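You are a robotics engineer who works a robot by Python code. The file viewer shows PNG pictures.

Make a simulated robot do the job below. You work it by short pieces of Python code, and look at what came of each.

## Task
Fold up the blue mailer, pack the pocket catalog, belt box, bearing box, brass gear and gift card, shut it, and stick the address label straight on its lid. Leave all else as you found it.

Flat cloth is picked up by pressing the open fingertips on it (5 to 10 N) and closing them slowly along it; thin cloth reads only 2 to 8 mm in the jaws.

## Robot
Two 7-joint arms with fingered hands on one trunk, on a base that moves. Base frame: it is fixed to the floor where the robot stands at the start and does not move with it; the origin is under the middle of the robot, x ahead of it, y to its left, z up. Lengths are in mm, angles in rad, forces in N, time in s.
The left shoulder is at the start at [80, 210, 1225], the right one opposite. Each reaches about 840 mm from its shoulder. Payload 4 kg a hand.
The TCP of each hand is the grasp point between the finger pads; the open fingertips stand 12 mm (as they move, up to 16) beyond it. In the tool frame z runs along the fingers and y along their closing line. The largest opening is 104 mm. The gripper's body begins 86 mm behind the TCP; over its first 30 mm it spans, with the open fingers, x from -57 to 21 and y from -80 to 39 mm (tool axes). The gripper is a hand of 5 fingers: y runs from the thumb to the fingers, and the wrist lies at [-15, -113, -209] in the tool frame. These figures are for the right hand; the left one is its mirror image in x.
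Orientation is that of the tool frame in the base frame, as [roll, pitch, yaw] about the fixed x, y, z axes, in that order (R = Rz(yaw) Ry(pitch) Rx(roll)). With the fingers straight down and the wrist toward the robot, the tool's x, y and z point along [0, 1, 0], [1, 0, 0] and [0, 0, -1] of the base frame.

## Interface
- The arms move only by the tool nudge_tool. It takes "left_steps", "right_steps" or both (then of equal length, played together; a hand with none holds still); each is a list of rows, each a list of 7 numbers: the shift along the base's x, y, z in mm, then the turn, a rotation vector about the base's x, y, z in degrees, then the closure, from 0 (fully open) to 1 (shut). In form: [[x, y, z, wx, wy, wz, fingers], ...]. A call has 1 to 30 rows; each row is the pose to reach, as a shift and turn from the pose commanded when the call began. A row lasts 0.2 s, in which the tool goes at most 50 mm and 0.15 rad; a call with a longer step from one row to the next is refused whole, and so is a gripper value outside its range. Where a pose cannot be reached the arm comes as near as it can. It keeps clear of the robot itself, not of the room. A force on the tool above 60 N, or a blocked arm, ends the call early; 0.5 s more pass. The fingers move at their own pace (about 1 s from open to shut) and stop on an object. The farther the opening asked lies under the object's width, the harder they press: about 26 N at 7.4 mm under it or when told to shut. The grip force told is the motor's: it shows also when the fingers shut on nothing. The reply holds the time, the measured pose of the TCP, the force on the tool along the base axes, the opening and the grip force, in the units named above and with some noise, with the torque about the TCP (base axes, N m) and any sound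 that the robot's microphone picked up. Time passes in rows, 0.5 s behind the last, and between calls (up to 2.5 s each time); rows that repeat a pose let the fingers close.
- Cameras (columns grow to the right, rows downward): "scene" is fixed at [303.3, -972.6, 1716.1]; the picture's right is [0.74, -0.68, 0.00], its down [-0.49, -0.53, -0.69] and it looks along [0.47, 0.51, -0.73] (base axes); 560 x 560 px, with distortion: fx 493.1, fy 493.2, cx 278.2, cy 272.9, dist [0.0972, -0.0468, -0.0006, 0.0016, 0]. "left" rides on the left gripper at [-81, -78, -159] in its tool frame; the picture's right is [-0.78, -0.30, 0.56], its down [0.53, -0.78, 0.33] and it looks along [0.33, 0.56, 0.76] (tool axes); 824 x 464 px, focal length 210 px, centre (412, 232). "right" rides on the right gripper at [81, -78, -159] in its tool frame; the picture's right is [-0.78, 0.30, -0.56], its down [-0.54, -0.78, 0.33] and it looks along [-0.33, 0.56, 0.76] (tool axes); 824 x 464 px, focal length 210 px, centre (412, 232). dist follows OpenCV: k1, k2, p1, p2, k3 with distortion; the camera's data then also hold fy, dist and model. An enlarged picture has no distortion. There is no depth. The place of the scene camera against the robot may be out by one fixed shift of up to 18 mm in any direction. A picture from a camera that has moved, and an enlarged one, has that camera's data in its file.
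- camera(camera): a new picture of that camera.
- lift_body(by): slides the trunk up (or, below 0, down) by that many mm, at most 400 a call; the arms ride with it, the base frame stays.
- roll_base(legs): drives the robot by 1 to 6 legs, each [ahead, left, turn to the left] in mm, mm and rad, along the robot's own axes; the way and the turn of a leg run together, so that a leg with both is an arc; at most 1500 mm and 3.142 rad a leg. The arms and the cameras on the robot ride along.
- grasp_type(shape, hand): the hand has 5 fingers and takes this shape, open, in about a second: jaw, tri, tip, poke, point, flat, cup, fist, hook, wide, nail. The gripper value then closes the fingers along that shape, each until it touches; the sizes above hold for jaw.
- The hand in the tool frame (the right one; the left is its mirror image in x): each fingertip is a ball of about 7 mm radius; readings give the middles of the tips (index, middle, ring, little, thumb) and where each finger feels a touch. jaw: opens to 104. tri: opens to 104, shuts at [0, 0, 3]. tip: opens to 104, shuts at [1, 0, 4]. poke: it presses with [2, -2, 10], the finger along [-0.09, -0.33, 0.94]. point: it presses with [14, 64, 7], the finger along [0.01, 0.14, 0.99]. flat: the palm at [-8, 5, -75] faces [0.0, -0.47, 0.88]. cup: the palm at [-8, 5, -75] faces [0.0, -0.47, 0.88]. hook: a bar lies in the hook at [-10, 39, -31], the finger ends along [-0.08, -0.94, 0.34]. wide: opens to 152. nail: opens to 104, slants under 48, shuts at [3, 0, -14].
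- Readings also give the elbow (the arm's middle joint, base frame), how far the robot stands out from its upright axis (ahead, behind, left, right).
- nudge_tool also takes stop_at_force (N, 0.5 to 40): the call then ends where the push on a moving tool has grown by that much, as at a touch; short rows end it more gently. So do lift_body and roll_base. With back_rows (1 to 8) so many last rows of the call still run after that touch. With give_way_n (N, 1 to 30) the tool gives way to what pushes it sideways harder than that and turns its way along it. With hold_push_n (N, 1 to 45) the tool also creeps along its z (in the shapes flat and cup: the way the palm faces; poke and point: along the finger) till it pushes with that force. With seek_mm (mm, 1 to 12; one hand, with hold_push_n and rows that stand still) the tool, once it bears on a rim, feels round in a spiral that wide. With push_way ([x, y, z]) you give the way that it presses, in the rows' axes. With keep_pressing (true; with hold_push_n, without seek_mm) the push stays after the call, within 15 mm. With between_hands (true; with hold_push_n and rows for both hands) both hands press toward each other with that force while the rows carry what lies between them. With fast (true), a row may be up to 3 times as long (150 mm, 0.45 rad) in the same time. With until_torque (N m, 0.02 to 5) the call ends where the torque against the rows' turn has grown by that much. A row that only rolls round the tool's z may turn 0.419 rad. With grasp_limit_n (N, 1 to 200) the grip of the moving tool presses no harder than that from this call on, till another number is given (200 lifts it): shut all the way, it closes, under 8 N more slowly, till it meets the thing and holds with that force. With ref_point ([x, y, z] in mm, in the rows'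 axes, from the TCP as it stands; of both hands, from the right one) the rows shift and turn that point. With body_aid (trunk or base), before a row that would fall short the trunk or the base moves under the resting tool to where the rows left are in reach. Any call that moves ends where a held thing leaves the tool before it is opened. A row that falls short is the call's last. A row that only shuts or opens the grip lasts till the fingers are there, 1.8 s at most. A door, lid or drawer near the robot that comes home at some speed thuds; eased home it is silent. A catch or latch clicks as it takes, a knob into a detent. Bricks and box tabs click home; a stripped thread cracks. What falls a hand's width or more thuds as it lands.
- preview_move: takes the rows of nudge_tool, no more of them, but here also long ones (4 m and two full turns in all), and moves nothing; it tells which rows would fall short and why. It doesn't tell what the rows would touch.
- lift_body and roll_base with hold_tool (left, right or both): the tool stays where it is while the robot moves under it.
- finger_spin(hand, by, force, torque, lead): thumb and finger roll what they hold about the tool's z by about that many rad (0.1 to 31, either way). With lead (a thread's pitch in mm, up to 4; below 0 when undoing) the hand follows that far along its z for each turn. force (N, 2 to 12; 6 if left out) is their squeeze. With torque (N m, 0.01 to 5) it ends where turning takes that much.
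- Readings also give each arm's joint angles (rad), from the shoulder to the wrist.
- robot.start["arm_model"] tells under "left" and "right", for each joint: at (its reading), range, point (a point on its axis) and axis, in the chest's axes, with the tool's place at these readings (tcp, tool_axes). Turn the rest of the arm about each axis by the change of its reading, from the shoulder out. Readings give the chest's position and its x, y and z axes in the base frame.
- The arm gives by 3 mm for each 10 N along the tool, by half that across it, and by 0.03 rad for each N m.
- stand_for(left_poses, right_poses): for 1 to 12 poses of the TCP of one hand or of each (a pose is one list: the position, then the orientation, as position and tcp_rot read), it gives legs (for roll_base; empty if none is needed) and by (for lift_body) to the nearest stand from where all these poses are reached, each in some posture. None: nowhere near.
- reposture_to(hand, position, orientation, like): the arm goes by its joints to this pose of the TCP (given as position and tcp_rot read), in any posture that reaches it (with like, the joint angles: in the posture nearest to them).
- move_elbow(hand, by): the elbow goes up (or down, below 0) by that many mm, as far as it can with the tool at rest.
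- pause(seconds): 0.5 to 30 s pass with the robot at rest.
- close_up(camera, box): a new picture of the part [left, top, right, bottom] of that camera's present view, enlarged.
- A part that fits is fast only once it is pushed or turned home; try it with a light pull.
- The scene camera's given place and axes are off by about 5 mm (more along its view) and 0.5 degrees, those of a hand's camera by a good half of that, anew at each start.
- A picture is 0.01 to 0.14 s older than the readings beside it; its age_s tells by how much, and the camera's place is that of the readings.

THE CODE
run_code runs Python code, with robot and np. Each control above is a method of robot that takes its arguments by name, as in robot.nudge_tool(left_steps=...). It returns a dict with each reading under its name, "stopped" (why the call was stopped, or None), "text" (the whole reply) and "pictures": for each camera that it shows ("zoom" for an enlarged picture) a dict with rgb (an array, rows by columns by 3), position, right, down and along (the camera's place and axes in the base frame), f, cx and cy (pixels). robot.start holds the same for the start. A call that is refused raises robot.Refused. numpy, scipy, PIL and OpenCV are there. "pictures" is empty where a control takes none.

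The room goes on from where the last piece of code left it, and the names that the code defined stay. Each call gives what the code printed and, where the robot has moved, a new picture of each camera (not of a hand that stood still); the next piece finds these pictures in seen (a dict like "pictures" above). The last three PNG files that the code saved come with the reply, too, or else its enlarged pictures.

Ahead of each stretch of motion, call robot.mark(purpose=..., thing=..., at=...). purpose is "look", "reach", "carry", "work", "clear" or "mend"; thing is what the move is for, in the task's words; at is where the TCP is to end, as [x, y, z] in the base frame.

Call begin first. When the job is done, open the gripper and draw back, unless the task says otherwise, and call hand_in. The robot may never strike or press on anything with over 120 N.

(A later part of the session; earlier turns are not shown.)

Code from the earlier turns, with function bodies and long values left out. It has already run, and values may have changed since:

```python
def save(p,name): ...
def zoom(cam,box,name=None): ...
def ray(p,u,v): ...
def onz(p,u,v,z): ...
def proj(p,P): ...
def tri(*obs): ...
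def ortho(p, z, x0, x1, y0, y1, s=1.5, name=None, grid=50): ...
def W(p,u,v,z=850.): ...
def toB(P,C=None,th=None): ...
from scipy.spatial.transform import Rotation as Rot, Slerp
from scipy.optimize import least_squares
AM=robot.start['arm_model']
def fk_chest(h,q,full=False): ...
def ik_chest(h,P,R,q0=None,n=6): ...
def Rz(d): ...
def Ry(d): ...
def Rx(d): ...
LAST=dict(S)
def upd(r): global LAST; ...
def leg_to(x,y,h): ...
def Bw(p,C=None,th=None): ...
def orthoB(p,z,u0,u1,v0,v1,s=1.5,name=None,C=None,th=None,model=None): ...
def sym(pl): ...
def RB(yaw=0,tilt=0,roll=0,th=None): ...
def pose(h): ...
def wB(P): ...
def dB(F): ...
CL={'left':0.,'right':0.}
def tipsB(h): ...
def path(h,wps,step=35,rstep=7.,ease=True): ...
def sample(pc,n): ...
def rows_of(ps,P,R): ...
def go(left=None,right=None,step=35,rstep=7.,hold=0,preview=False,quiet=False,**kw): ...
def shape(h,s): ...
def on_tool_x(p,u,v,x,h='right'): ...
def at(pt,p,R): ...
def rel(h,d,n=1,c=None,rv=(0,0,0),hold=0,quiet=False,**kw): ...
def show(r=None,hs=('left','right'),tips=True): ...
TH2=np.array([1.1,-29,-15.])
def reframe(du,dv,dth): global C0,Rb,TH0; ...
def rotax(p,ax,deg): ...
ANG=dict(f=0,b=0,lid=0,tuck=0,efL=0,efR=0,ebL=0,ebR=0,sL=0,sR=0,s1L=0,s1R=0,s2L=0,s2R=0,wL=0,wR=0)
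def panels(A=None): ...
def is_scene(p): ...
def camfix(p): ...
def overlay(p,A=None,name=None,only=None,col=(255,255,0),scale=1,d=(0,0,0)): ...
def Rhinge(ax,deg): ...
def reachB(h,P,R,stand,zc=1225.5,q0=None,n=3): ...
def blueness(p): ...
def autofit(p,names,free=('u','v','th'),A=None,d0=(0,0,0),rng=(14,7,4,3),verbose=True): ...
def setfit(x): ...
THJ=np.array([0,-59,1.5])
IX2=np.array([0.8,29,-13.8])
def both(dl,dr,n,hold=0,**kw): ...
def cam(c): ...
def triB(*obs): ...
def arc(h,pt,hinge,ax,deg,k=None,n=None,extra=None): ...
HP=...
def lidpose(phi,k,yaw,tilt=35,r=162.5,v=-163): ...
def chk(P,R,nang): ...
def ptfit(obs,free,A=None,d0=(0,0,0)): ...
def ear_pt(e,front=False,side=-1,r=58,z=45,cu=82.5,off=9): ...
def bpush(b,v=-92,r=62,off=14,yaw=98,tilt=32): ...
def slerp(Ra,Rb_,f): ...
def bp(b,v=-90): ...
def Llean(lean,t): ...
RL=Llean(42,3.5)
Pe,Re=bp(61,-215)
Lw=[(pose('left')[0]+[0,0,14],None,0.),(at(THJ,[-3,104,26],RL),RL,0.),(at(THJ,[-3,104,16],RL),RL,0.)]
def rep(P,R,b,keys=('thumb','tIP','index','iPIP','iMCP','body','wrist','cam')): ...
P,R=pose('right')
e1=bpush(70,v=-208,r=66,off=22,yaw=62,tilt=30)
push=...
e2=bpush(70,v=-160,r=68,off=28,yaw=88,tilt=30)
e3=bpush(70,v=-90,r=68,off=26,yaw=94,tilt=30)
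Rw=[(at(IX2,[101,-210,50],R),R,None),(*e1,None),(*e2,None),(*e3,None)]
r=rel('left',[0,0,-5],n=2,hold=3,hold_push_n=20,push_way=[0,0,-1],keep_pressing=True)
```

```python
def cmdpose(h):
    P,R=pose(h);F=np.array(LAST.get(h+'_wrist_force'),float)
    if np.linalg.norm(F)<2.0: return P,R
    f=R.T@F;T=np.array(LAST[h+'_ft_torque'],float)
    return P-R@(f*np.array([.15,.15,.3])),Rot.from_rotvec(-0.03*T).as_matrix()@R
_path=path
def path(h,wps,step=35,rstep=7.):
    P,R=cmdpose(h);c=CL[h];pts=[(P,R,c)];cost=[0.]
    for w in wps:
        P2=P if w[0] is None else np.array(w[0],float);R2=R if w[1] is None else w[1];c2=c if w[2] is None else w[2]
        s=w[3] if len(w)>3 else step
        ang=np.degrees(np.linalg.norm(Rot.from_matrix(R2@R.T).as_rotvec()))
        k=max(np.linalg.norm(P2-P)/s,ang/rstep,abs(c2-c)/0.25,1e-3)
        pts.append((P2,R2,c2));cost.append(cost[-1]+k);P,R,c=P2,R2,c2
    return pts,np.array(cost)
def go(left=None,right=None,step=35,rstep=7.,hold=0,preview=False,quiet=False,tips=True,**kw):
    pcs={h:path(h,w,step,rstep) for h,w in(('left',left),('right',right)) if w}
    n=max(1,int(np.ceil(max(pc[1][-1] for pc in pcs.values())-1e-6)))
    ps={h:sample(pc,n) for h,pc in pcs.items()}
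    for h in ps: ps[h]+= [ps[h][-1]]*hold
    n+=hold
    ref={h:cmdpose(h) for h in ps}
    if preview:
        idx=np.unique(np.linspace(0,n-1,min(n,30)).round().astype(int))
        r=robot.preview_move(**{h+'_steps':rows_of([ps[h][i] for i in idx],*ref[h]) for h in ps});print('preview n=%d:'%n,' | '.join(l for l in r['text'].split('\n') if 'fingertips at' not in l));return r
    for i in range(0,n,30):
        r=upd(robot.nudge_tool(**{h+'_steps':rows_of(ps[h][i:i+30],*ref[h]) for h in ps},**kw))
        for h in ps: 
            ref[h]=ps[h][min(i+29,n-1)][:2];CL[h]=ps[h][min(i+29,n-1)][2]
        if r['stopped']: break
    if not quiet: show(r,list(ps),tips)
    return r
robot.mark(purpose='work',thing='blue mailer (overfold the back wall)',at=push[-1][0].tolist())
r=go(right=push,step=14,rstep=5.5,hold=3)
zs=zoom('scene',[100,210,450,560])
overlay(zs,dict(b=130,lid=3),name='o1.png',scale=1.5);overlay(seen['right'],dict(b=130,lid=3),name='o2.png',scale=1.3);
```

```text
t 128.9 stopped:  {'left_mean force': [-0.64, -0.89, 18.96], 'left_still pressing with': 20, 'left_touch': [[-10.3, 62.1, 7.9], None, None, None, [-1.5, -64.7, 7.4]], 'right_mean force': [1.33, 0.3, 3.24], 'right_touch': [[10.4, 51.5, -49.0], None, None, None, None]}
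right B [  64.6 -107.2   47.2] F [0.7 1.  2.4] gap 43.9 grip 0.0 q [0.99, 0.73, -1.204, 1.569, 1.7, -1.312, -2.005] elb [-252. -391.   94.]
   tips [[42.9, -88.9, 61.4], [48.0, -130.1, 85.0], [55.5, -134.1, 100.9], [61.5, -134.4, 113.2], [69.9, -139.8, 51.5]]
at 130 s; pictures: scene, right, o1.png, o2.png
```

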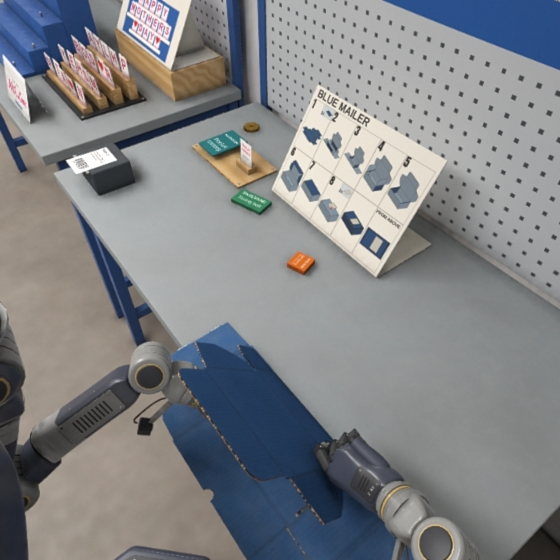

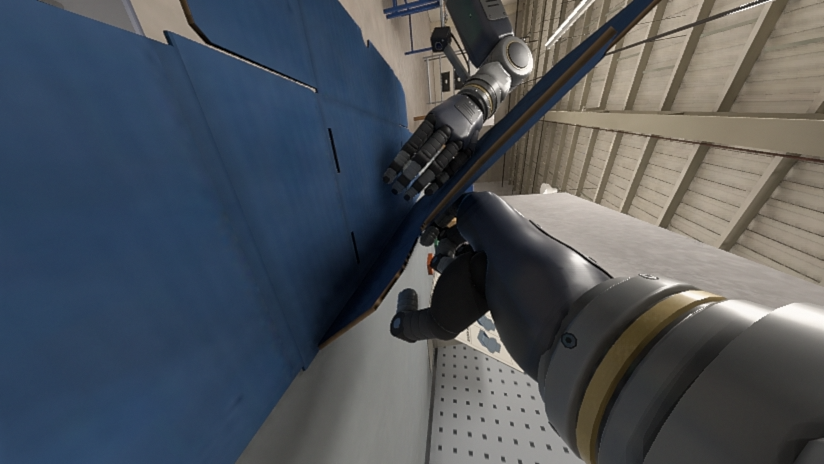

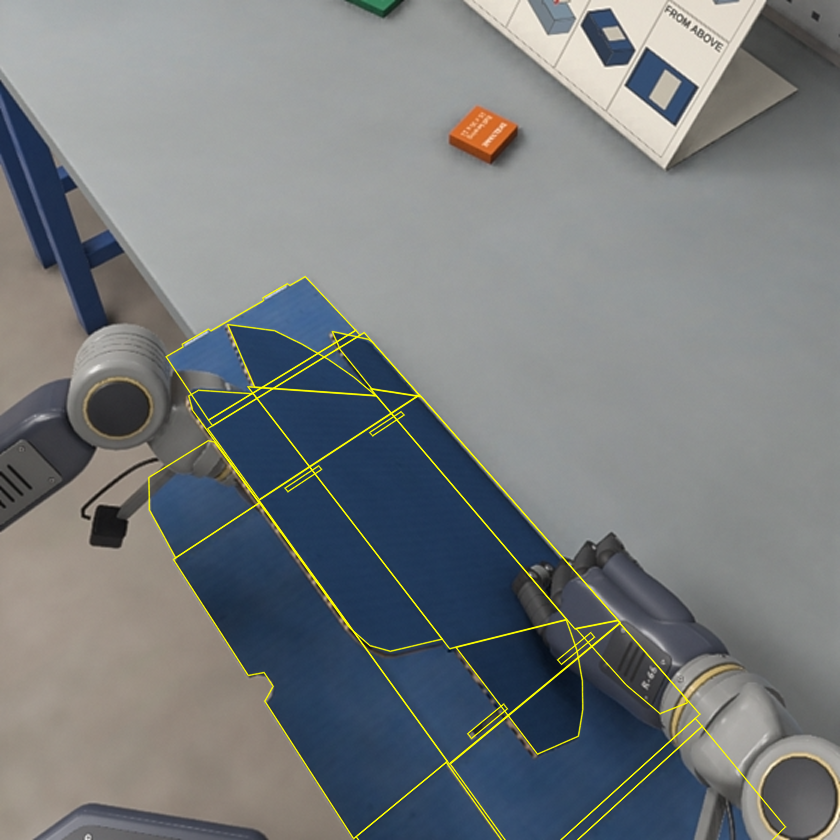

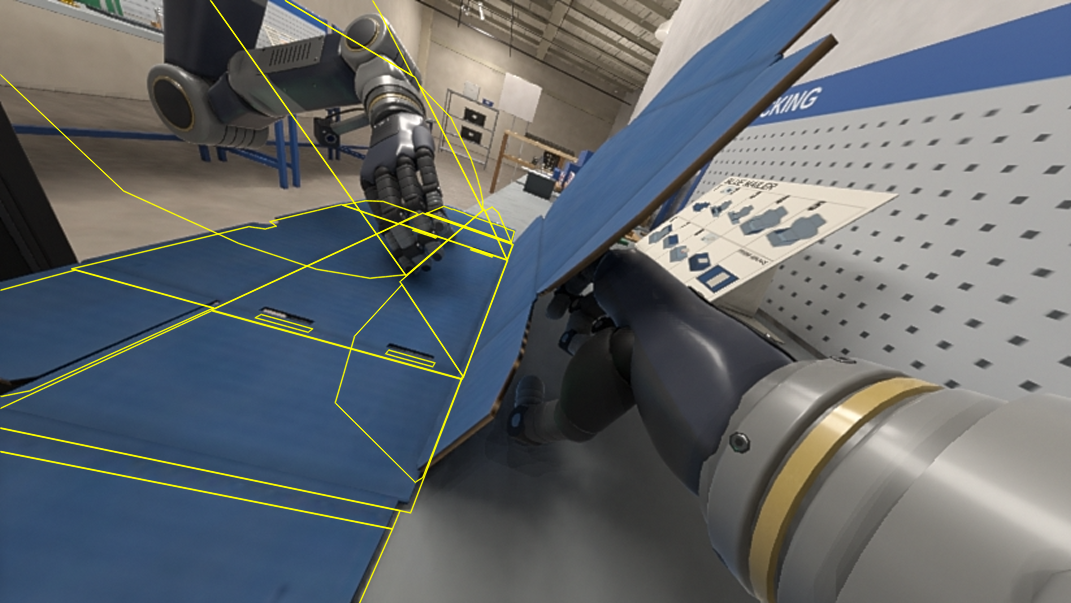

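```python
back=[(*bpush(b,v=-90,r=68,off=o,yaw=y,tilt=29),None) for b,o,y in[(122,13,104),(110,13,104),(98,14,102),(88,18,98),(78,22,94)]]
robot.mark(purpose='clear',thing='blue mailer (back wall)',at=back[-1][0].tolist())
r=go(right=back,step=20,hold=1)
zs=zoom('scene',[150,190,500,540])
x=autofit(zs,['lid','tuck','wL','ebL'],free=('b','lid'),A=dict(b=86),rng=(25,12,6,3));overlay(zs,dict(b=x[0],lid=x[1]),name='o1.png',scale=1.5);
```

```text
t 133.0 stopped:  {'left_still pressing with': 20, 'left_touch': [[-10.0, 62.1, 8.0], None, None, None, [-2.2, -64.5, 7.4]]}
right B [ 111.2 -108.    38. ] F [-0.9 -0.1 -0.2] gap 44.0 grip 0.0 q [0.518, 1.059, -1.115, 0.757, 2.091, -1.566, -1.431] elb [-128. -365.  171.]
   tips [[114.1, -89.3, 63.4], [129.7, -133.3, 73.4], [146.3, -139.9, 76.0], [159.6, -142.2, 77.9], [112.4, -141.4, 36.9]]
{'b': np.float64(98.29), 'lid': np.float64(-13.32)} n 51 rms 0.21 bias 0.89
at 134 s; pictures: scene, right, o1.png
```

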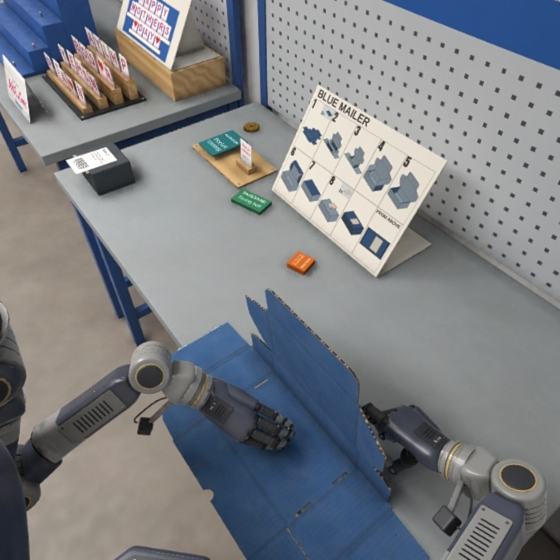

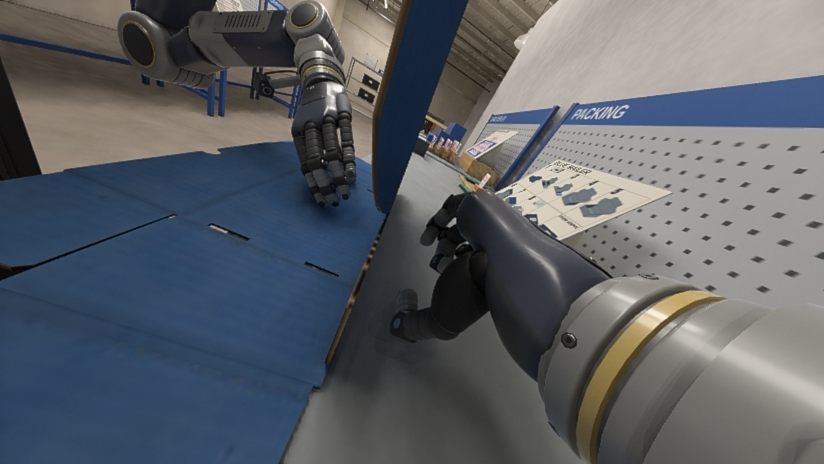

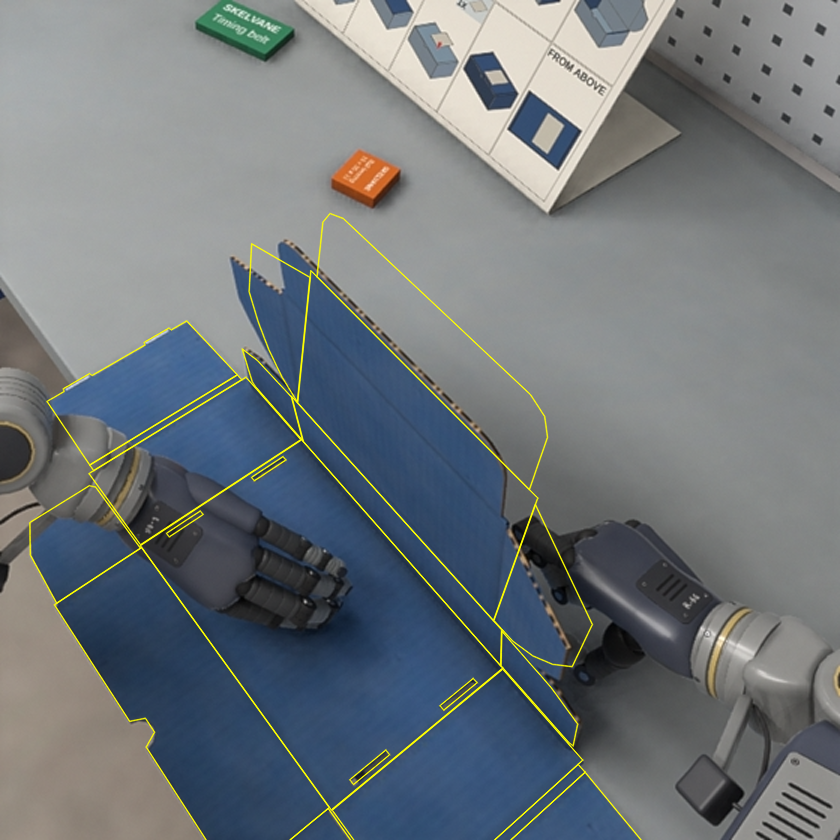

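```python
x=autofit(zs,['lid','tuck','wL','ebL'],free=('b','lid'),A=dict(b=97,lid=0),rng=(8,5,3));ANG.update(b=x[0],lid=x[1])
P,R=pose('right');RE=RB(0,0,55)
Ra=bpush(80,yaw=86,tilt=32)[1];Rm=slerp(Ra,RE,0.5)
w=[(at(IX2,[106,-160,56],Ra),Ra,None),(at(IX2,[102,-182,48],Rm),Rm,None),(at(IX2,[93,-178,44],RE),RE,None)]
for p_,R_,*_ in w: rep(p_,R_,97,keys=('thumb','tIP','index','mDIP','mPIP','iMCP','body','cam'))
earw=[(at(IX2,ear_pt(e,cu=76,z=44),RE),RE,None) for e in(5,20,35,50,65,80,92,104,115)]
go(right=w+earw,preview=True);
```

```text
{'b': np.float64(96.46), 'lid': np.float64(-0.26)} n 94 rms 0.27 bias -0.73
{'thumb': (23, -210, -21, 27), 'tIP': (19, -234, -19, 23), 'index': (51, -160, -33, 56), 'mDIP': (58, -187, -45, 64), 'mPIP': (70, -165, -52, 77), 'iMCP': (109, -199, -24, 112), 'body': (103, -268, -17, 106), 'cam': (141, -322, 35, 137)}
{'thumb': (28, -213, 18, 27), 'tIP': (26, -232, 34, 24), 'index': (43, -182, -28, 48), 'mDIP': (46, -212, -26, 51), 'mPIP': (53, -199, -48, 59), 'iMCP': (102, -221, -24, 106), 'body': (105, -274, 19, 103), 'cam': (165, -301, 71, 157)}
{'thumb': (48, -179, 38, 45), 'tIP': (56, -187, 61, 49), 'index': (40, -178, -19, 44), 'mDIP': (46, -202, -3, 48), 'mPIP': (42, -204, -28, 46), 'iMCP': (98, -219, -19, 101), 'body': (123, -243, 40, 118), 'cam': (201, -251, 69, 193)}
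preview n=18: every row is in reach
at 136 s; pictures: scene
```

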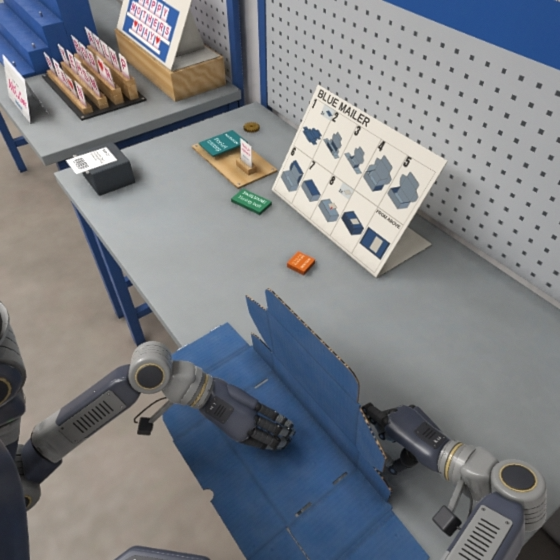

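```python
robot.mark(purpose='reach',thing='blue mailer (back right ear)',at=w[-1][0].tolist())
r=go(right=w,step=30,quiet=True)
robot.mark(purpose='work',thing='blue mailer (fold the back right ear in)',at=earw[-1][0].tolist())
r=go(right=earw,step=15,hold=1)
```

```text
t 143.9 stopped:  {'left_still pressing with': 20, 'left_touch': [[-9.9, 62.5, 8.6], None, None, None, [-2.3, -65.1, 7.5]], 'right_touch': [[4.2, 47.6, -14.0], None, None, None, None]}
right B [-11.1 -93.1  36.6] F [-0.6 -1.2  0.3] gap 43.5 grip 0.0 q [1.653, 0.749, -1.986, 2.005, 1.201, -0.628, 0.569] elb [-382. -426.  110.]
   tips [[18.0, -103.1, 45.1], [-14.5, -135.9, 56.3], [-18.1, -152.1, 49.2], [-18.6, -163.9, 42.4], [-40.5, -105.5, 46.5]]
at 144 s; pictures: scene, right
```

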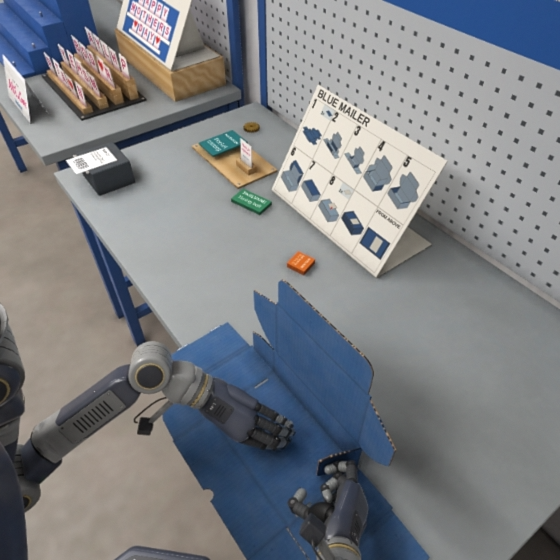

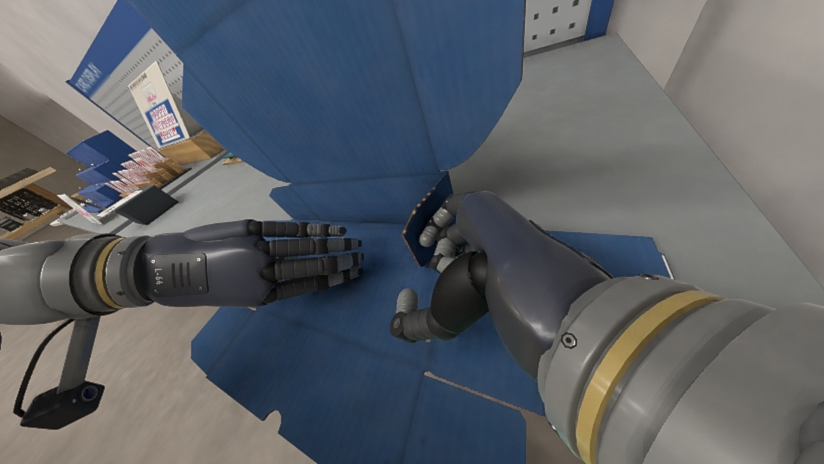

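```python
RF=RB(22,28)
robot.mark(purpose='clear',thing='blue mailer (back right ear)',at=at(TH2,[-85,-170,45],RF).tolist())
Rm=slerp(RE,RF,.6)
r=go(right=[(at(IX2,[18,-160,50],RE),RE,None,25),(at(TH2,[-75,-175,55],Rm),Rm,None)],step=35,quiet=True)
robot.mark(purpose='reach',thing='blue mailer (front wall)',at=at(TH2,[-144,-62,-12],RF).tolist())
r=upd(robot.roll_base(legs=[[-85,0,0]],hold_tool='left'));show(r,tips=False)
r=upd(robot.lift_body(by=40,hold_tool='left'));show(r,tips=False)
zs=zoom('scene',[150,210,500,560])
x0=autofit(zs,['front','efL','s2L','sR','s2R','efR'],rng=(10,5,3))
x=autofit(zs,['lid','tuck','wL','ebL'],free=('b','lid'),A=dict(b=91,lid=0),d0=x0,rng=(8,5,3))
overlay(zs,dict(b=x[0],lid=x[1],ebR=88),name='o1.png',scale=1.5,d=x0);
```

```text
t 150.0 stopped:  {'left_still pressing with': 20, 'left_touch': [[-10.3, 60.3, 7.6], None, None, None, [-1.5, -66.0, 6.6]]}
left B [-7.  46.7 12.1] F [-0.  -0.8 18.6] gap 92.7 grip 0.1 q [-0.07, 0.133, -0.052, 1.874, 0.614, -1.227, -1.621] elb [-398.  205.   25.]
right B [-128.6 -162.8   50.2] F [-1.1  0.1  0.2] gap 43.1 grip 0.0 q [1.836, 1.075, -2.166, 2.276, 0.703, -0.442, 0.602] elb [-514. -470.  191.]
t 151.6 stopped:  {'left_still pressing with': 20, 'left_touch': [[-9.7, 60.8, 8.3], None, None, None, [-2.3, -66.0, 7.3]]}
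left B [-7.1 46.5 12.1] F [-1.1 -0.3 19.3] gap 93.1 grip 0.1 q [-0.061, 0.077, -0.059, 1.796, 0.646, -1.119, -1.709] elb [-415.  204.   63.]
right B [-128.8 -164.2   88.9] F [0.2 0.2 0.2] gap 43.1 grip 0.0 q [1.833, 1.08, -2.155, 2.283, 0.709, -0.449, 0.607] elb [-516. -471.  233.]
{'u': np.float64(-0.07), 'v': np.float64(-0.87), 'th': np.float64(-0.05)} n 126 rms 0.14 bias -0.96
{'b': np.float64(91.3), 'lid': np.float64(-1.66)} n 102 rms 0.33 bias -0.34
at 152 s; pictures: scene, right, o1.png
```

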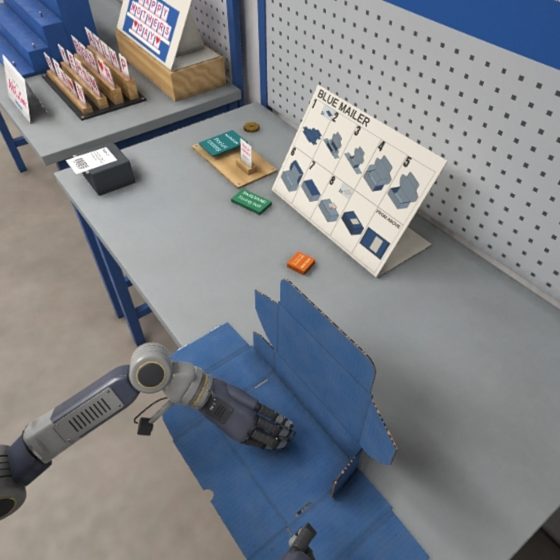

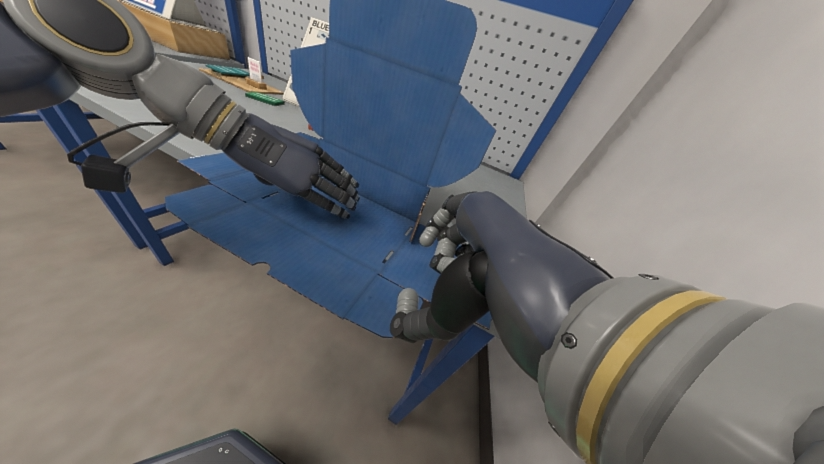

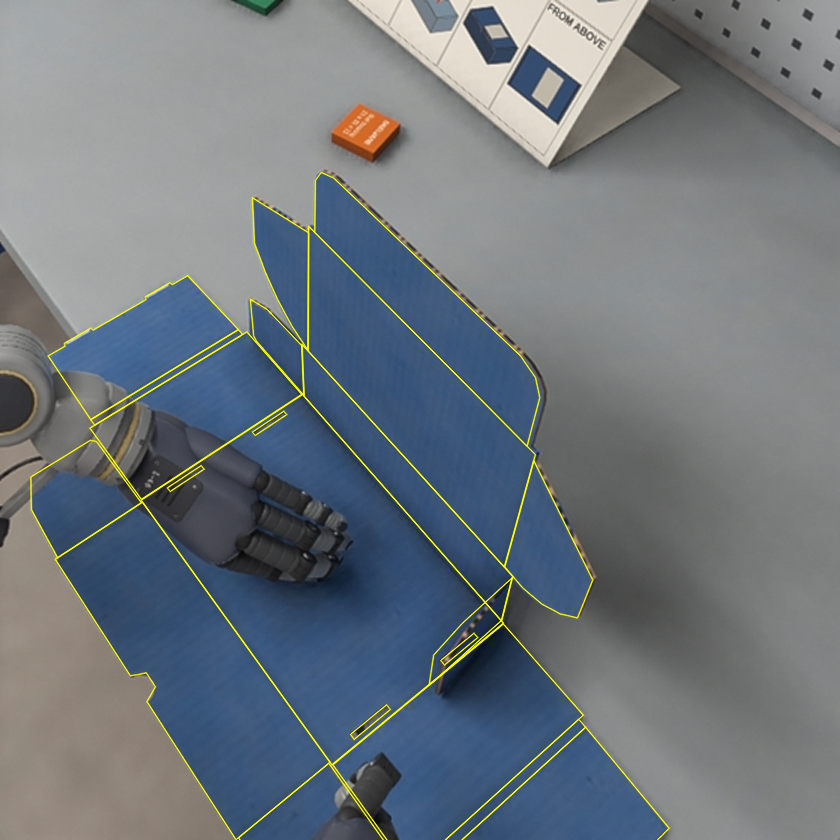

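```python
setfit(x0);ANG.update(b=91.3,lid=-1.5,ebR=79)
RF=RB(20,32);RL=Llean(0,0.3)
Lw=[(cmdpose('left')[0]+[0,0,12],None,0.),(at(THJ,[-2,106,17],RL),RL,0.)]
Rw=[(at(TH2,[-180,-75,30],RF),RF,None),(at(TH2,[-178,-62,-13],RF),RF,None),(at(TH2,[-144,-62,-13],RF),RF,None,15)]
go(Lw,Rw,preview=True)
r=go(Lw,Rw,step=30)
robot.mark(purpose='work',thing='blue mailer (hold its base down)',at=at(THJ,[-2,106,9],RL).tolist())
r=rel('left',[0,0,-6],n=2,hold=3,hold_push_n=25,push_way=[0,0,-1],keep_pressing=True)
```

```text
preview n=8: right hand would fall short: row 4, 5, 6 (row 4: joint 3 at its end (1 is at the shoulder); short by 27.0 mm and 0.105 rad; another posture of the arm reaches the last pose; with body_aid the robot looks for a place from which the rows are in reach)
t 156.1 stopped:  {'left_touch': [[-10.1, 56.3, 10.2], None, None, None, None], 'right hand out of reach, approached as far as the arm can': 'row 3 (row 3: joint 1, 3 at its end (1 is at the shoulder); short by 21.0 mm and 0.07 rad)'}
left B [-5.4 47.9 15.2] F [-0.4 -2.2  6. ] gap 101.4 grip 0.1 q [-0.054, 0.267, -0.054, 1.696, 0.621, -1.41, -1.51] elb [-360.  200.   69.]
   tips [[-8.2, -3.8, 8.9], [7.5, -10.7, 18.6], [20.4, -10.7, 28.5], [24.9, -7.7, 53.4], [-5.9, 107.2, 11.1]]
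right B [-138.2 -105.8   56.7] F [-0.1 -1.   0.8] gap 43.1 grip 0.0 q [1.869, 0.834, -2.564, 2.292, -0.312, -0.578, 1.019] elb [-510. -437.  177.]
   tips [[-118.4, -102.2, 81.6], [-156.1, -128.3, 94.2], [-157.8, -145.8, 97.9], [-156.4, -159.2, 100.5], [-169.9, -116.0, 57.4]]
t 157.6 stopped:  {'left_mean force': [-4.85, 3.24, 24.56], 'left_still pressing with': 25, 'left_touch': [[-7.9, 57.3, 9.6], None, None, None, [-1.7, -62.7, 6.7]], 'right_mean force': [-0.02, 0.03, -0.25]}
left B [-6.9 47.7 11.3] F [-3.6  4.4 25.9] gap 99.9 grip 0.1 q [-0.047, 0.255, -0.047, 1.684, 0.651, -1.391, -1.543] elb [-361.  199.   72.]
   tips [[-7.8, -3.2, 8.1], [5.4, -10.9, 16.0], [18.2, -10.8, 26.0], [22.4, -7.3, 51.0], [-5.7, 108.4, 8.0]]
at 158 s; pictures: scene, right, left
```

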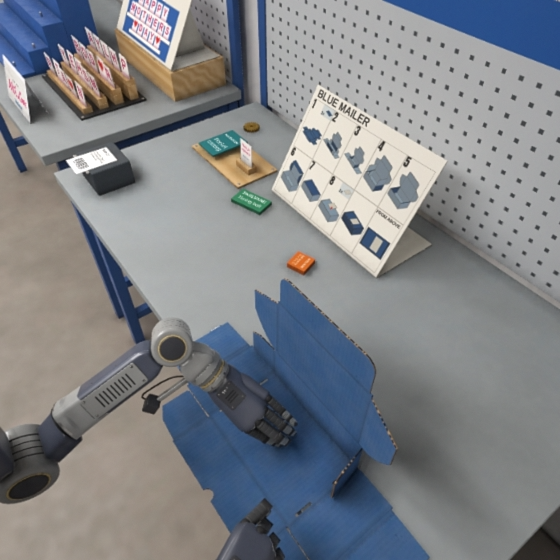

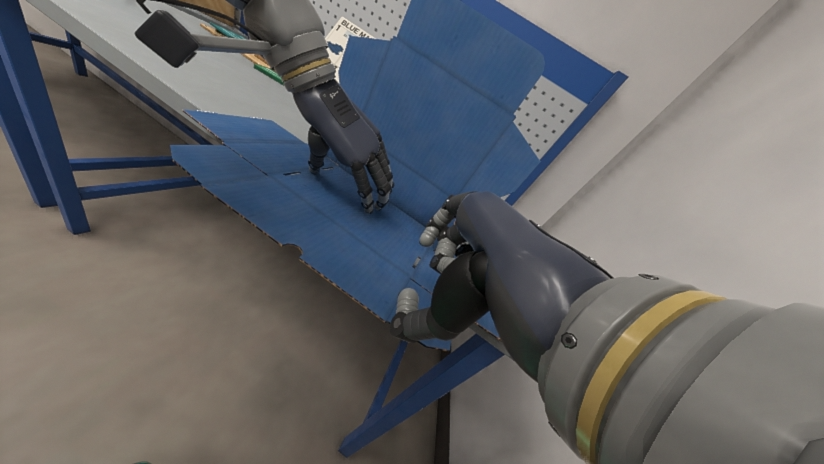

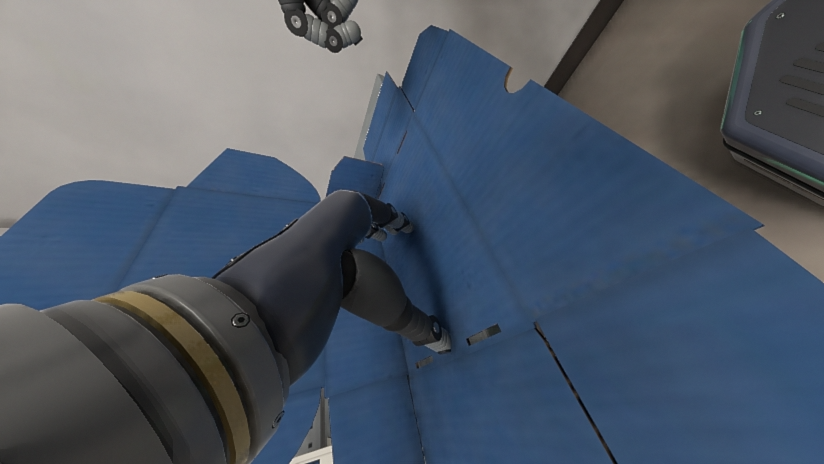

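```python
def chest(): 
    return np.array(LAST['chest position'],float),np.array(LAST['chest axes'],float).T
def family(h,P,R,q0=None,n=12):
    Cp,Cr=chest();m=AM[h];lo,hi=np.array(m['range']).T;Pc=Cr.T@(P-Cp);Rc=Cr.T@R;out=[]
    q=np.array(LAST[h+'_joint angles'] if q0 is None else q0,float)
    s=1 if h=='left' else -1
    for q3 in np.linspace(-2.4,1.2,n):
        def f(y):
            qq=np.r_[y[:2],q3,y[2:]];p,r=fk_chest(h,qq);return np.r_[p-Pc,300*Rot.from_matrix(r@Rc.T).as_rotvec()]
        idx=[0,1,3,4,5,6];sol=least_squares(f,np.clip(q[idx],lo[idx]+.03,hi[idx]-.03),bounds=(lo[idx]+.01,hi[idx]-.01),max_nfev=50)
        if np.linalg.norm(sol.fun)<2:
            q=np.r_[sol.x[:2],q3,sol.x[2:]];print(q.round(2),wB(Cp+Cr@fk_chest(h,q,True)[2][3]).round(0))
print(wB(chest()[0]))
family('right',*Rw[-1][:2]);print();family('right',*pose('right'))
_go=go
def go(left=None,right=None,check=True,**kw):
    if kw.get('preview') or not check: return _go(left,right,**kw)
    import io,contextlib
    b=io.StringIO()
    with contextlib.redirect_stdout(b): r=_go(left,right,**{**{k:v for k,v in kw.items() if k in('step','rstep')},'preview':True})
    if 'every row is in reach' not in r['text']: raise RuntimeError(b.getvalue())
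    return _go(left,right,**kw)
```

```text
[-505.04   -5.78  364.8 ]
[ 0.21 -0.55 -0.44  1.97  0.32 -0.31 -0.58] [-599. -186.  118.]
[-0.38 -0.46 -0.11  1.97 -0.41 -0.33  0.39] [-571. -273.  105.]
[-0.93 -0.48  0.22  1.97 -0.74 -0.47  0.93] [-527. -337.  107.]
[-1.6  -0.62  0.55  1.97 -0.87 -0.74  1.38] [-437. -405.  132.]

[ 0.7  -0.67 -0.44  2.28  0.67 -0.94 -0.9 ] [-588.  -92.  141.]
[ 0.1  -0.57 -0.11  2.28  0.56 -0.73 -0.5 ] [-608. -199.  123.]
[-0.46 -0.59  0.22  2.28  0.35 -0.6  -0.06] [-597. -290.  125.]
[-1.13 -0.76  0.55  2.28 -0.16 -0.55  0.78] [-536. -409.  160.]
at 158 s; pictures: none, as the robot has not moved
```

```python
robot.mark(purpose='mend',thing='blue mailer (front wall)',at=Rw[-1][0].tolist())
r=upd(robot.roll_base(legs=[[-70,0,0]],hold_tool='both'));show(r,tips=False)
RF=RB(24,29)
Lw=[(cmdpose('left')[0]+[0,0,15],None,0.),(at(THJ,[-2,106,18],RL),RL,0.)]
Rw=[(at(TH2,[-180,-75,25],RF),RF,None),(at(TH2,[-178,-62,-12],RF),RF,None),(at(TH2,[-144,-62,-12],RF),RF,None,15)]
robot.mark(purpose='reach',thing='blue mailer (front wall)',at=Rw[-1][0].tolist())
r=go(Lw,Rw,step=30)
robot.mark(purpose='work',thing='blue mailer (hold its base down)',at=at(THJ,[-2,106,9],RL).tolist())
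r=rel('left',[0,0,-6],n=2,hold=3,hold_push_n=25,push_way=[0,0,-1],keep_pressing=True)
```

```text
t 160.3 stopped:  {'left_still pressing with': 25, 'left_touch': [[-10.1, 58.4, 9.8], None, None, None, [-4.5, -64.1, 7.3]]}
left B [-5.6 48.6 12.2] F [-3.4  2.4 24.3] gap 101.3 grip 0.0 q [-0.042, 0.475, -0.044, 1.4, 0.667, -1.346, -1.588] elb [-370.  196.   89.]
right B [-140.7 -106.    57.7] F [-0.2 -0.2 -0.8] gap 43.1 grip 0.0 q [1.534, 0.778, -2.183, 2.129, -0.051, -0.616, 0.937] elb [-509. -434.  157.]
t 162.7 stopped:  {'left_touch': [None, [14.4, 61.8, 12.2], None, None, None]}
left B [-4.6 48.7 14.1] F [1.6 1.7 4.5] gap 101.5 grip 0.1 q [-0.051, 0.859, -0.042, 0.881, 0.684, -1.665, -1.382] elb [-276.  191.  153.]
   tips [[-9.5, -1.7, 9.8], [6.4, -10.3, 10.0], [22.4, -10.8, 12.4], [38.6, -8.6, 32.0], [-4.5, 107.1, 11.5]]
right B [-114.   -49.9  -11.1] F [-1.2 -0.   0.1] gap 43.1 grip 0.0 q [1.386, 0.527, -2.199, 1.855, -0.375, -0.565, 0.902] elb [-483. -378.  109.]
   tips [[-96.9, -41.2, 14.5], [-133.7, -68.2, 27.7], [-134.6, -85.1, 33.9], [-132.5, -97.8, 38.6], [-144.9, -62.5, -11.5]]
t 164.2 stopped:  {'left_mean force': [-0.95, 4.2, 24.87], 'left_still pressing with': 25, 'left_touch': [None, [11.0, 61.1, 11.2], None, None, [-0.7, -61.0, 7.1]], 'right_mean force': [-0.03, -0.05, 0.09]}
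left B [-1.9 48.7 10.9] F [-2.3  5.1 25.7] gap 97.6 grip 0.0 q [-0.045, 0.853, -0.031, 0.864, 0.702, -1.641, -1.414] elb [-277.  190.  152.]
   tips [[-7.8, -10.2, 10.2], [7.6, -10.8, 9.6], [25.1, -10.8, 11.3], [40.9, -8.0, 31.1], [-1.5, 109.5, 8.1]]
at 164 s; pictures: scene, right, left
```

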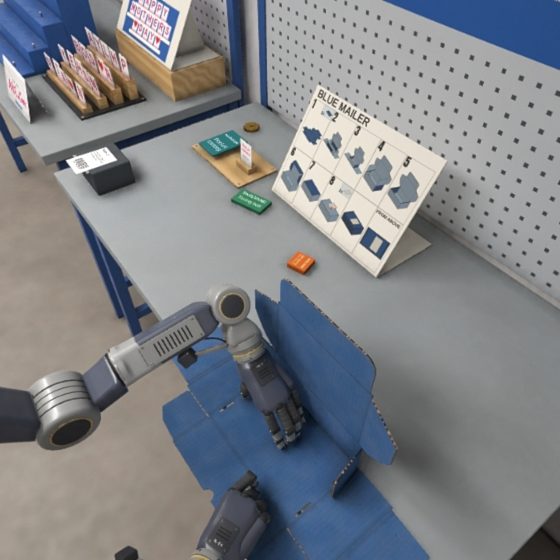

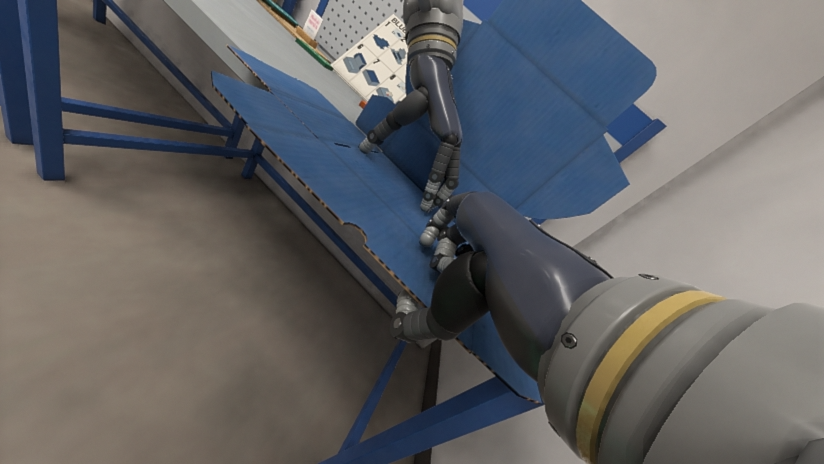

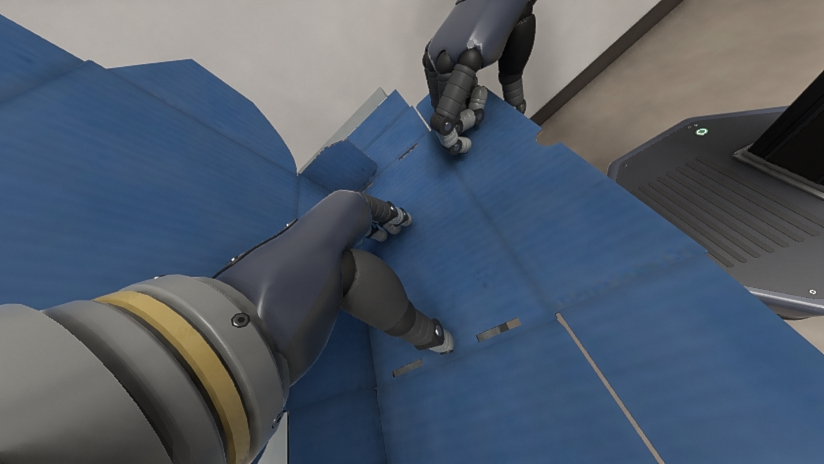

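```python
def fpt(ph,v=-64,r=63,off=9):
    a=np.radians(ph);return [-79-r*np.cos(a)-off*np.sin(a),v,1.5+r*np.sin(a)-off*np.cos(a)]
fw=[(at(TH2,fpt(ph,v=-62-ph/20,r=65-min(ph,40)/15),RF),RF,None) for ph in(5,15,27,40,54,68,82,95,106,116,123)]
robot.mark(purpose='work',thing='blue mailer (fold the front wall up)',at=fw[-1][0].tolist())
r=go(right=fw,step=14,hold=2)
zs=zoom('scene',[150,280,430,560])
overlay(zs,dict(f=123),name='o1.png',scale=1.5);
```

```text
t 167.5 stopped:  {'left_mean force': [0.65, 3.49, 24.63], 'left_still pressing with': 25, 'left_touch': [None, [9.8, 64.3, 10.6], None, None, [-3.4, -64.2, 7.7]], 'right_mean force': [-3.14, 1.06, 1.01], 'right_touch': [None, None, None, None, [-3.8, -24.3, -6.3]]}
right B [-23.  -54.7  63.7] F [-3.3  1.7  2.1] gap 43.1 grip 0.0 q [0.869, 0.754, -1.642, 1.766, 0.056, -0.674, 0.773] elb [-379. -387.  149.]
   tips [[-6.2, -45.9, 89.4], [-43.0, -72.9, 102.4], [-43.9, -89.8, 108.6], [-41.9, -102.4, 113.4], [-53.1, -66.7, 62.6]]
at 168 s; pictures: scene, right, o1.png
```

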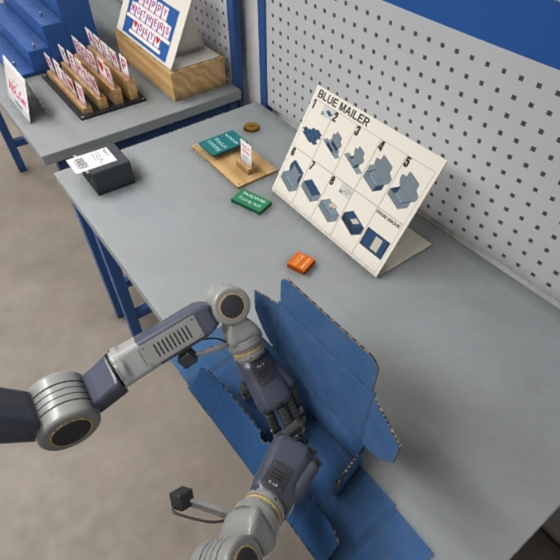

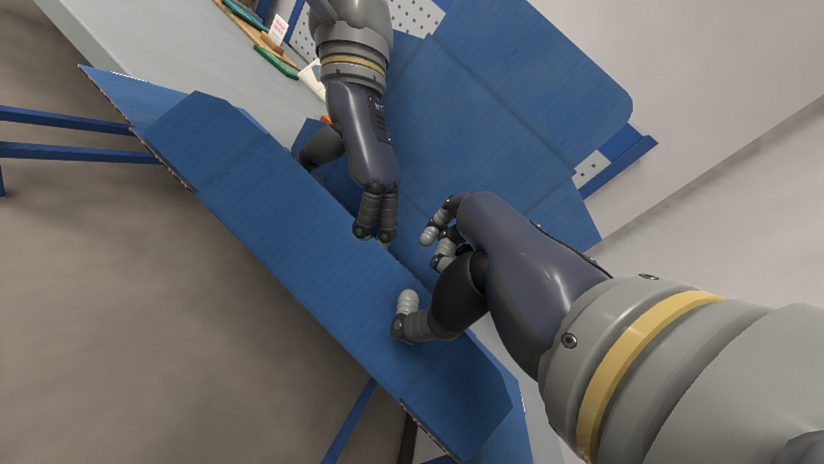

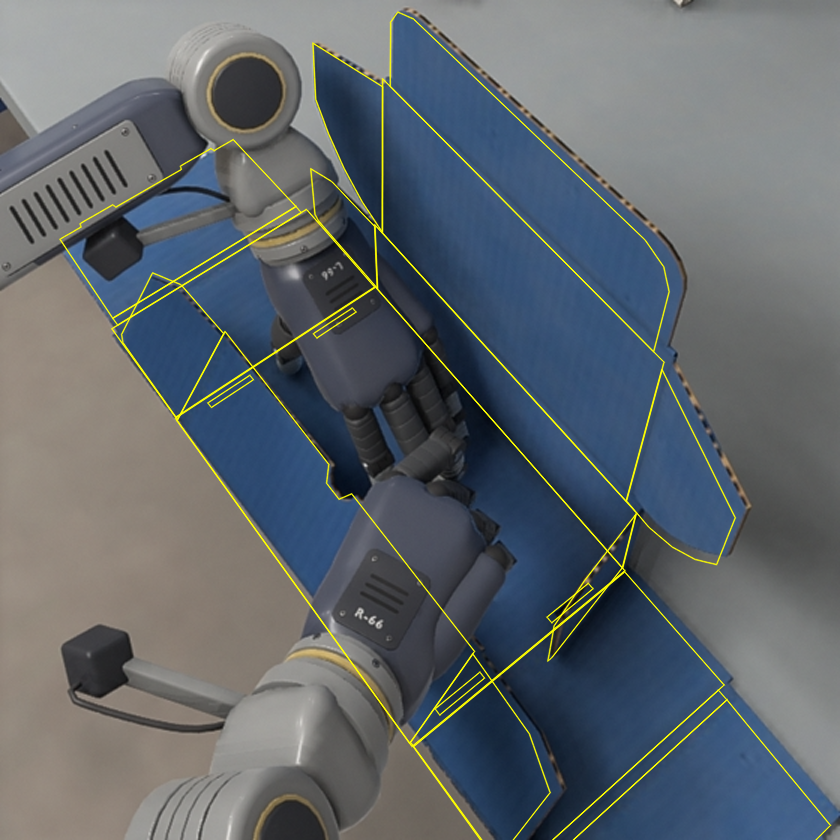

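```python
fb=[(at(TH2,fpt(ph,v=-68-(123-ph)/2,r=62),RF),RF,None) for ph in(112,98,84,72)]
robot.mark(purpose='clear',thing='blue mailer (front wall)',at=fb[-1][0].tolist())
r=go(right=fb,step=18,hold=1)
zs=zoom('scene',[150,250,460,560])
x0=autofit(zs,['lid','tuck','wL','sR','s2R','s2L'],free=('u','v','th','b'),d0=(2,0,1),rng=(10,5,3))
overlay(zs,dict(f=90,b=x0[3]),name='o1.png',scale=1.6,d=x0[:3]);
```

```text
t 171.1 stopped:  {'left_still pressing with': 25, 'left_touch': [None, [9.1, 61.8, 10.5], None, None, [-2.4, -63.8, 7.9]]}
right B [-74.6 -84.   54.2] F [ 1.1 -1.  -0.6] gap 43.6 grip 0.0 q [1.176, 0.716, -1.883, 1.941, -0.005, -0.665, 0.757] elb [-436. -411.  144.]
   tips [[-57.6, -75.2, 79.8], [-93.8, -102.3, 94.0], [-95.5, -118.9, 99.3], [-93.4, -131.6, 104.1], [-105.9, -96.5, 52.9]]
{'u': np.float64(2.56), 'v': np.float64(-3.31), 'th': np.float64(1.25), 'b': np.float64(91.1)} n 141 rms 0.23 bias -0.39
at 172 s; pictures: scene, right, o1.png
```

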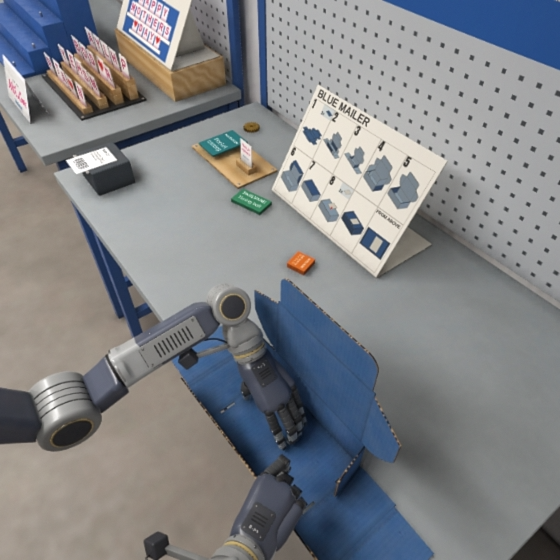

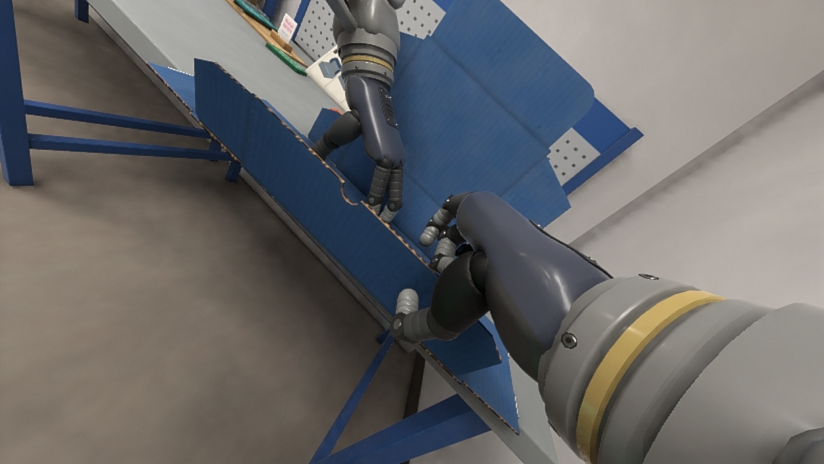

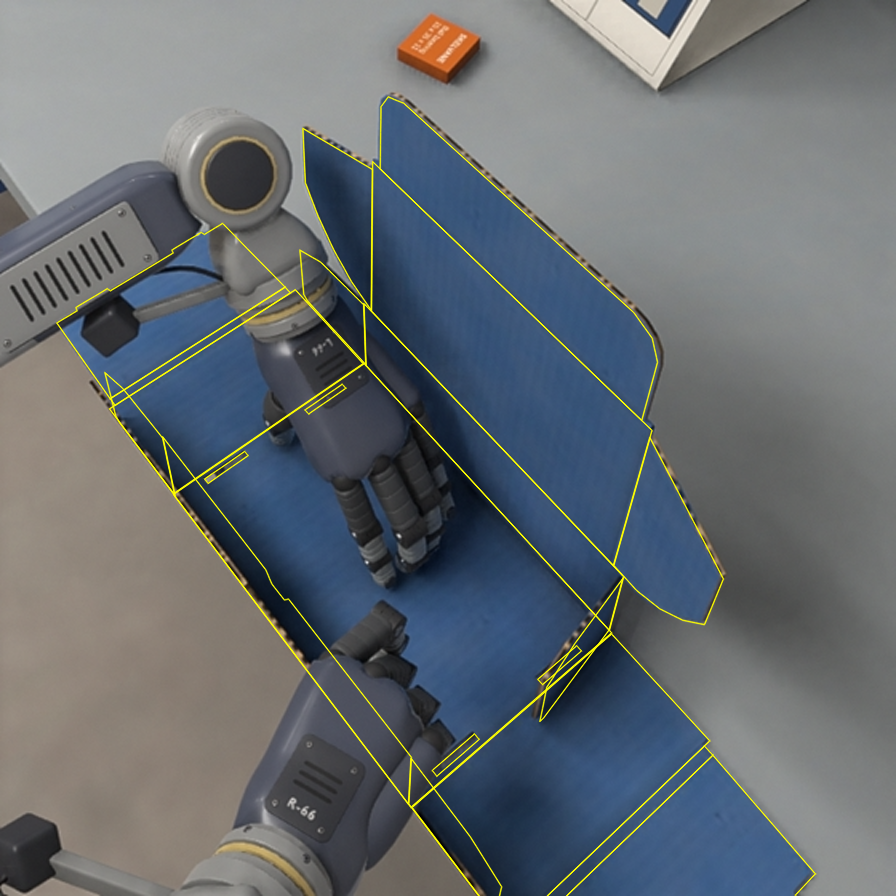

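```python
setfit(x0);ANG.update(b=91.1)
ptfit([(zs,92/1.6,383/1.6,'efL',-151,166),(zs,246/1.6,584/1.6,'front',-156,11)],['f'],dict(f=80))
fw=[(at(TH2,fpt(ph,v=v,r=62),RF),RF,None) for ph,v in((82,-80),(95,-66),(107,-62),(118,-62),(127,-62))]
robot.mark(purpose='work',thing='blue mailer (overfold the front wall)',at=fw[-1][0].tolist())
r=go(right=fw,step=14,hold=4)
z1_=zoom('scene',[150,250,460,560]);ptfit([],[],{}) if False else None
fb=[(at(TH2,fpt(ph,v=v,r=62),RF),RF,None) for ph,v in((114,-64),(100,-70),(87,-82),(76,-100))]
robot.mark(purpose='clear',thing='blue mailer (front wall)',at=fb[-1][0].tolist())
r=go(right=fb,step=18,hold=1)
zs=zoom('scene',[150,250,460,560])
x0=autofit(zs,['lid','tuck','wL','sR','s2R','s2L'],free=('u','v','th','b'),rng=(8,5,3))
overlay(z1_,dict(f=127,b=x0[3]),name='o2.png',scale=1.6,d=x0[:3]);overlay(zs,dict(f=90,b=x0[3]),name='o1.png',scale=1.6,d=x0[:3]);
```

```text
{'f': 79.8} err mm [13.2  0.3]
t 175.4 stopped:  {'left_mean force': [2.29, 0.49, 24.51], 'left_still pressing with': 25, 'left_touch': [None, [10.6, 62.6, 11.6], None, None, [-3.1, -64.3, 7.9]], 'right_mean force': [-3.42, -0.22, 0.99], 'right_touch': [None, None, None, None, [-1.7, -23.9, -7.0]]}
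right B [-16.8 -47.6  58.3] F [-3.1 -0.1  1.1] gap 43.2 grip 0.0 q [0.831, 0.745, -1.606, 1.728, 0.065, -0.668, 0.763] elb [-388. -367.  144.]
   tips [[0.4, -39.3, 83.9], [-36.3, -65.8, 98.1], [-38.3, -82.4, 103.3], [-36.5, -95.1, 107.9], [-48.2, -58.3, 57.2]]
t 178.7 stopped:  {'left_still pressing with': 25, 'left_touch': [None, [10.1, 62.0, 10.8], None, None, [-1.9, -63.6, 8.2]]}
right B [-72.  -90.6  61.3] F [-0.   0.3 -0.8] gap 43.2 grip 0.0 q [1.189, 0.752, -1.859, 1.939, 0.061, -0.644, 0.726] elb [-450. -405.  150.]
   tips [[-54.8, -82.2, 86.9], [-91.5, -108.5, 101.1], [-93.6, -125.0, 106.4], [-91.9, -137.7, 111.2], [-103.0, -102.2, 59.8]]
{'u': np.float64(-0.09), 'v': np.float64(-0.66), 'th': np.float64(-0.03), 'b': np.float64(91.13)} n 134 rms 0.24 bias -0.19
at 180 s; pictures: scene, right, o2.png, o1.png
```

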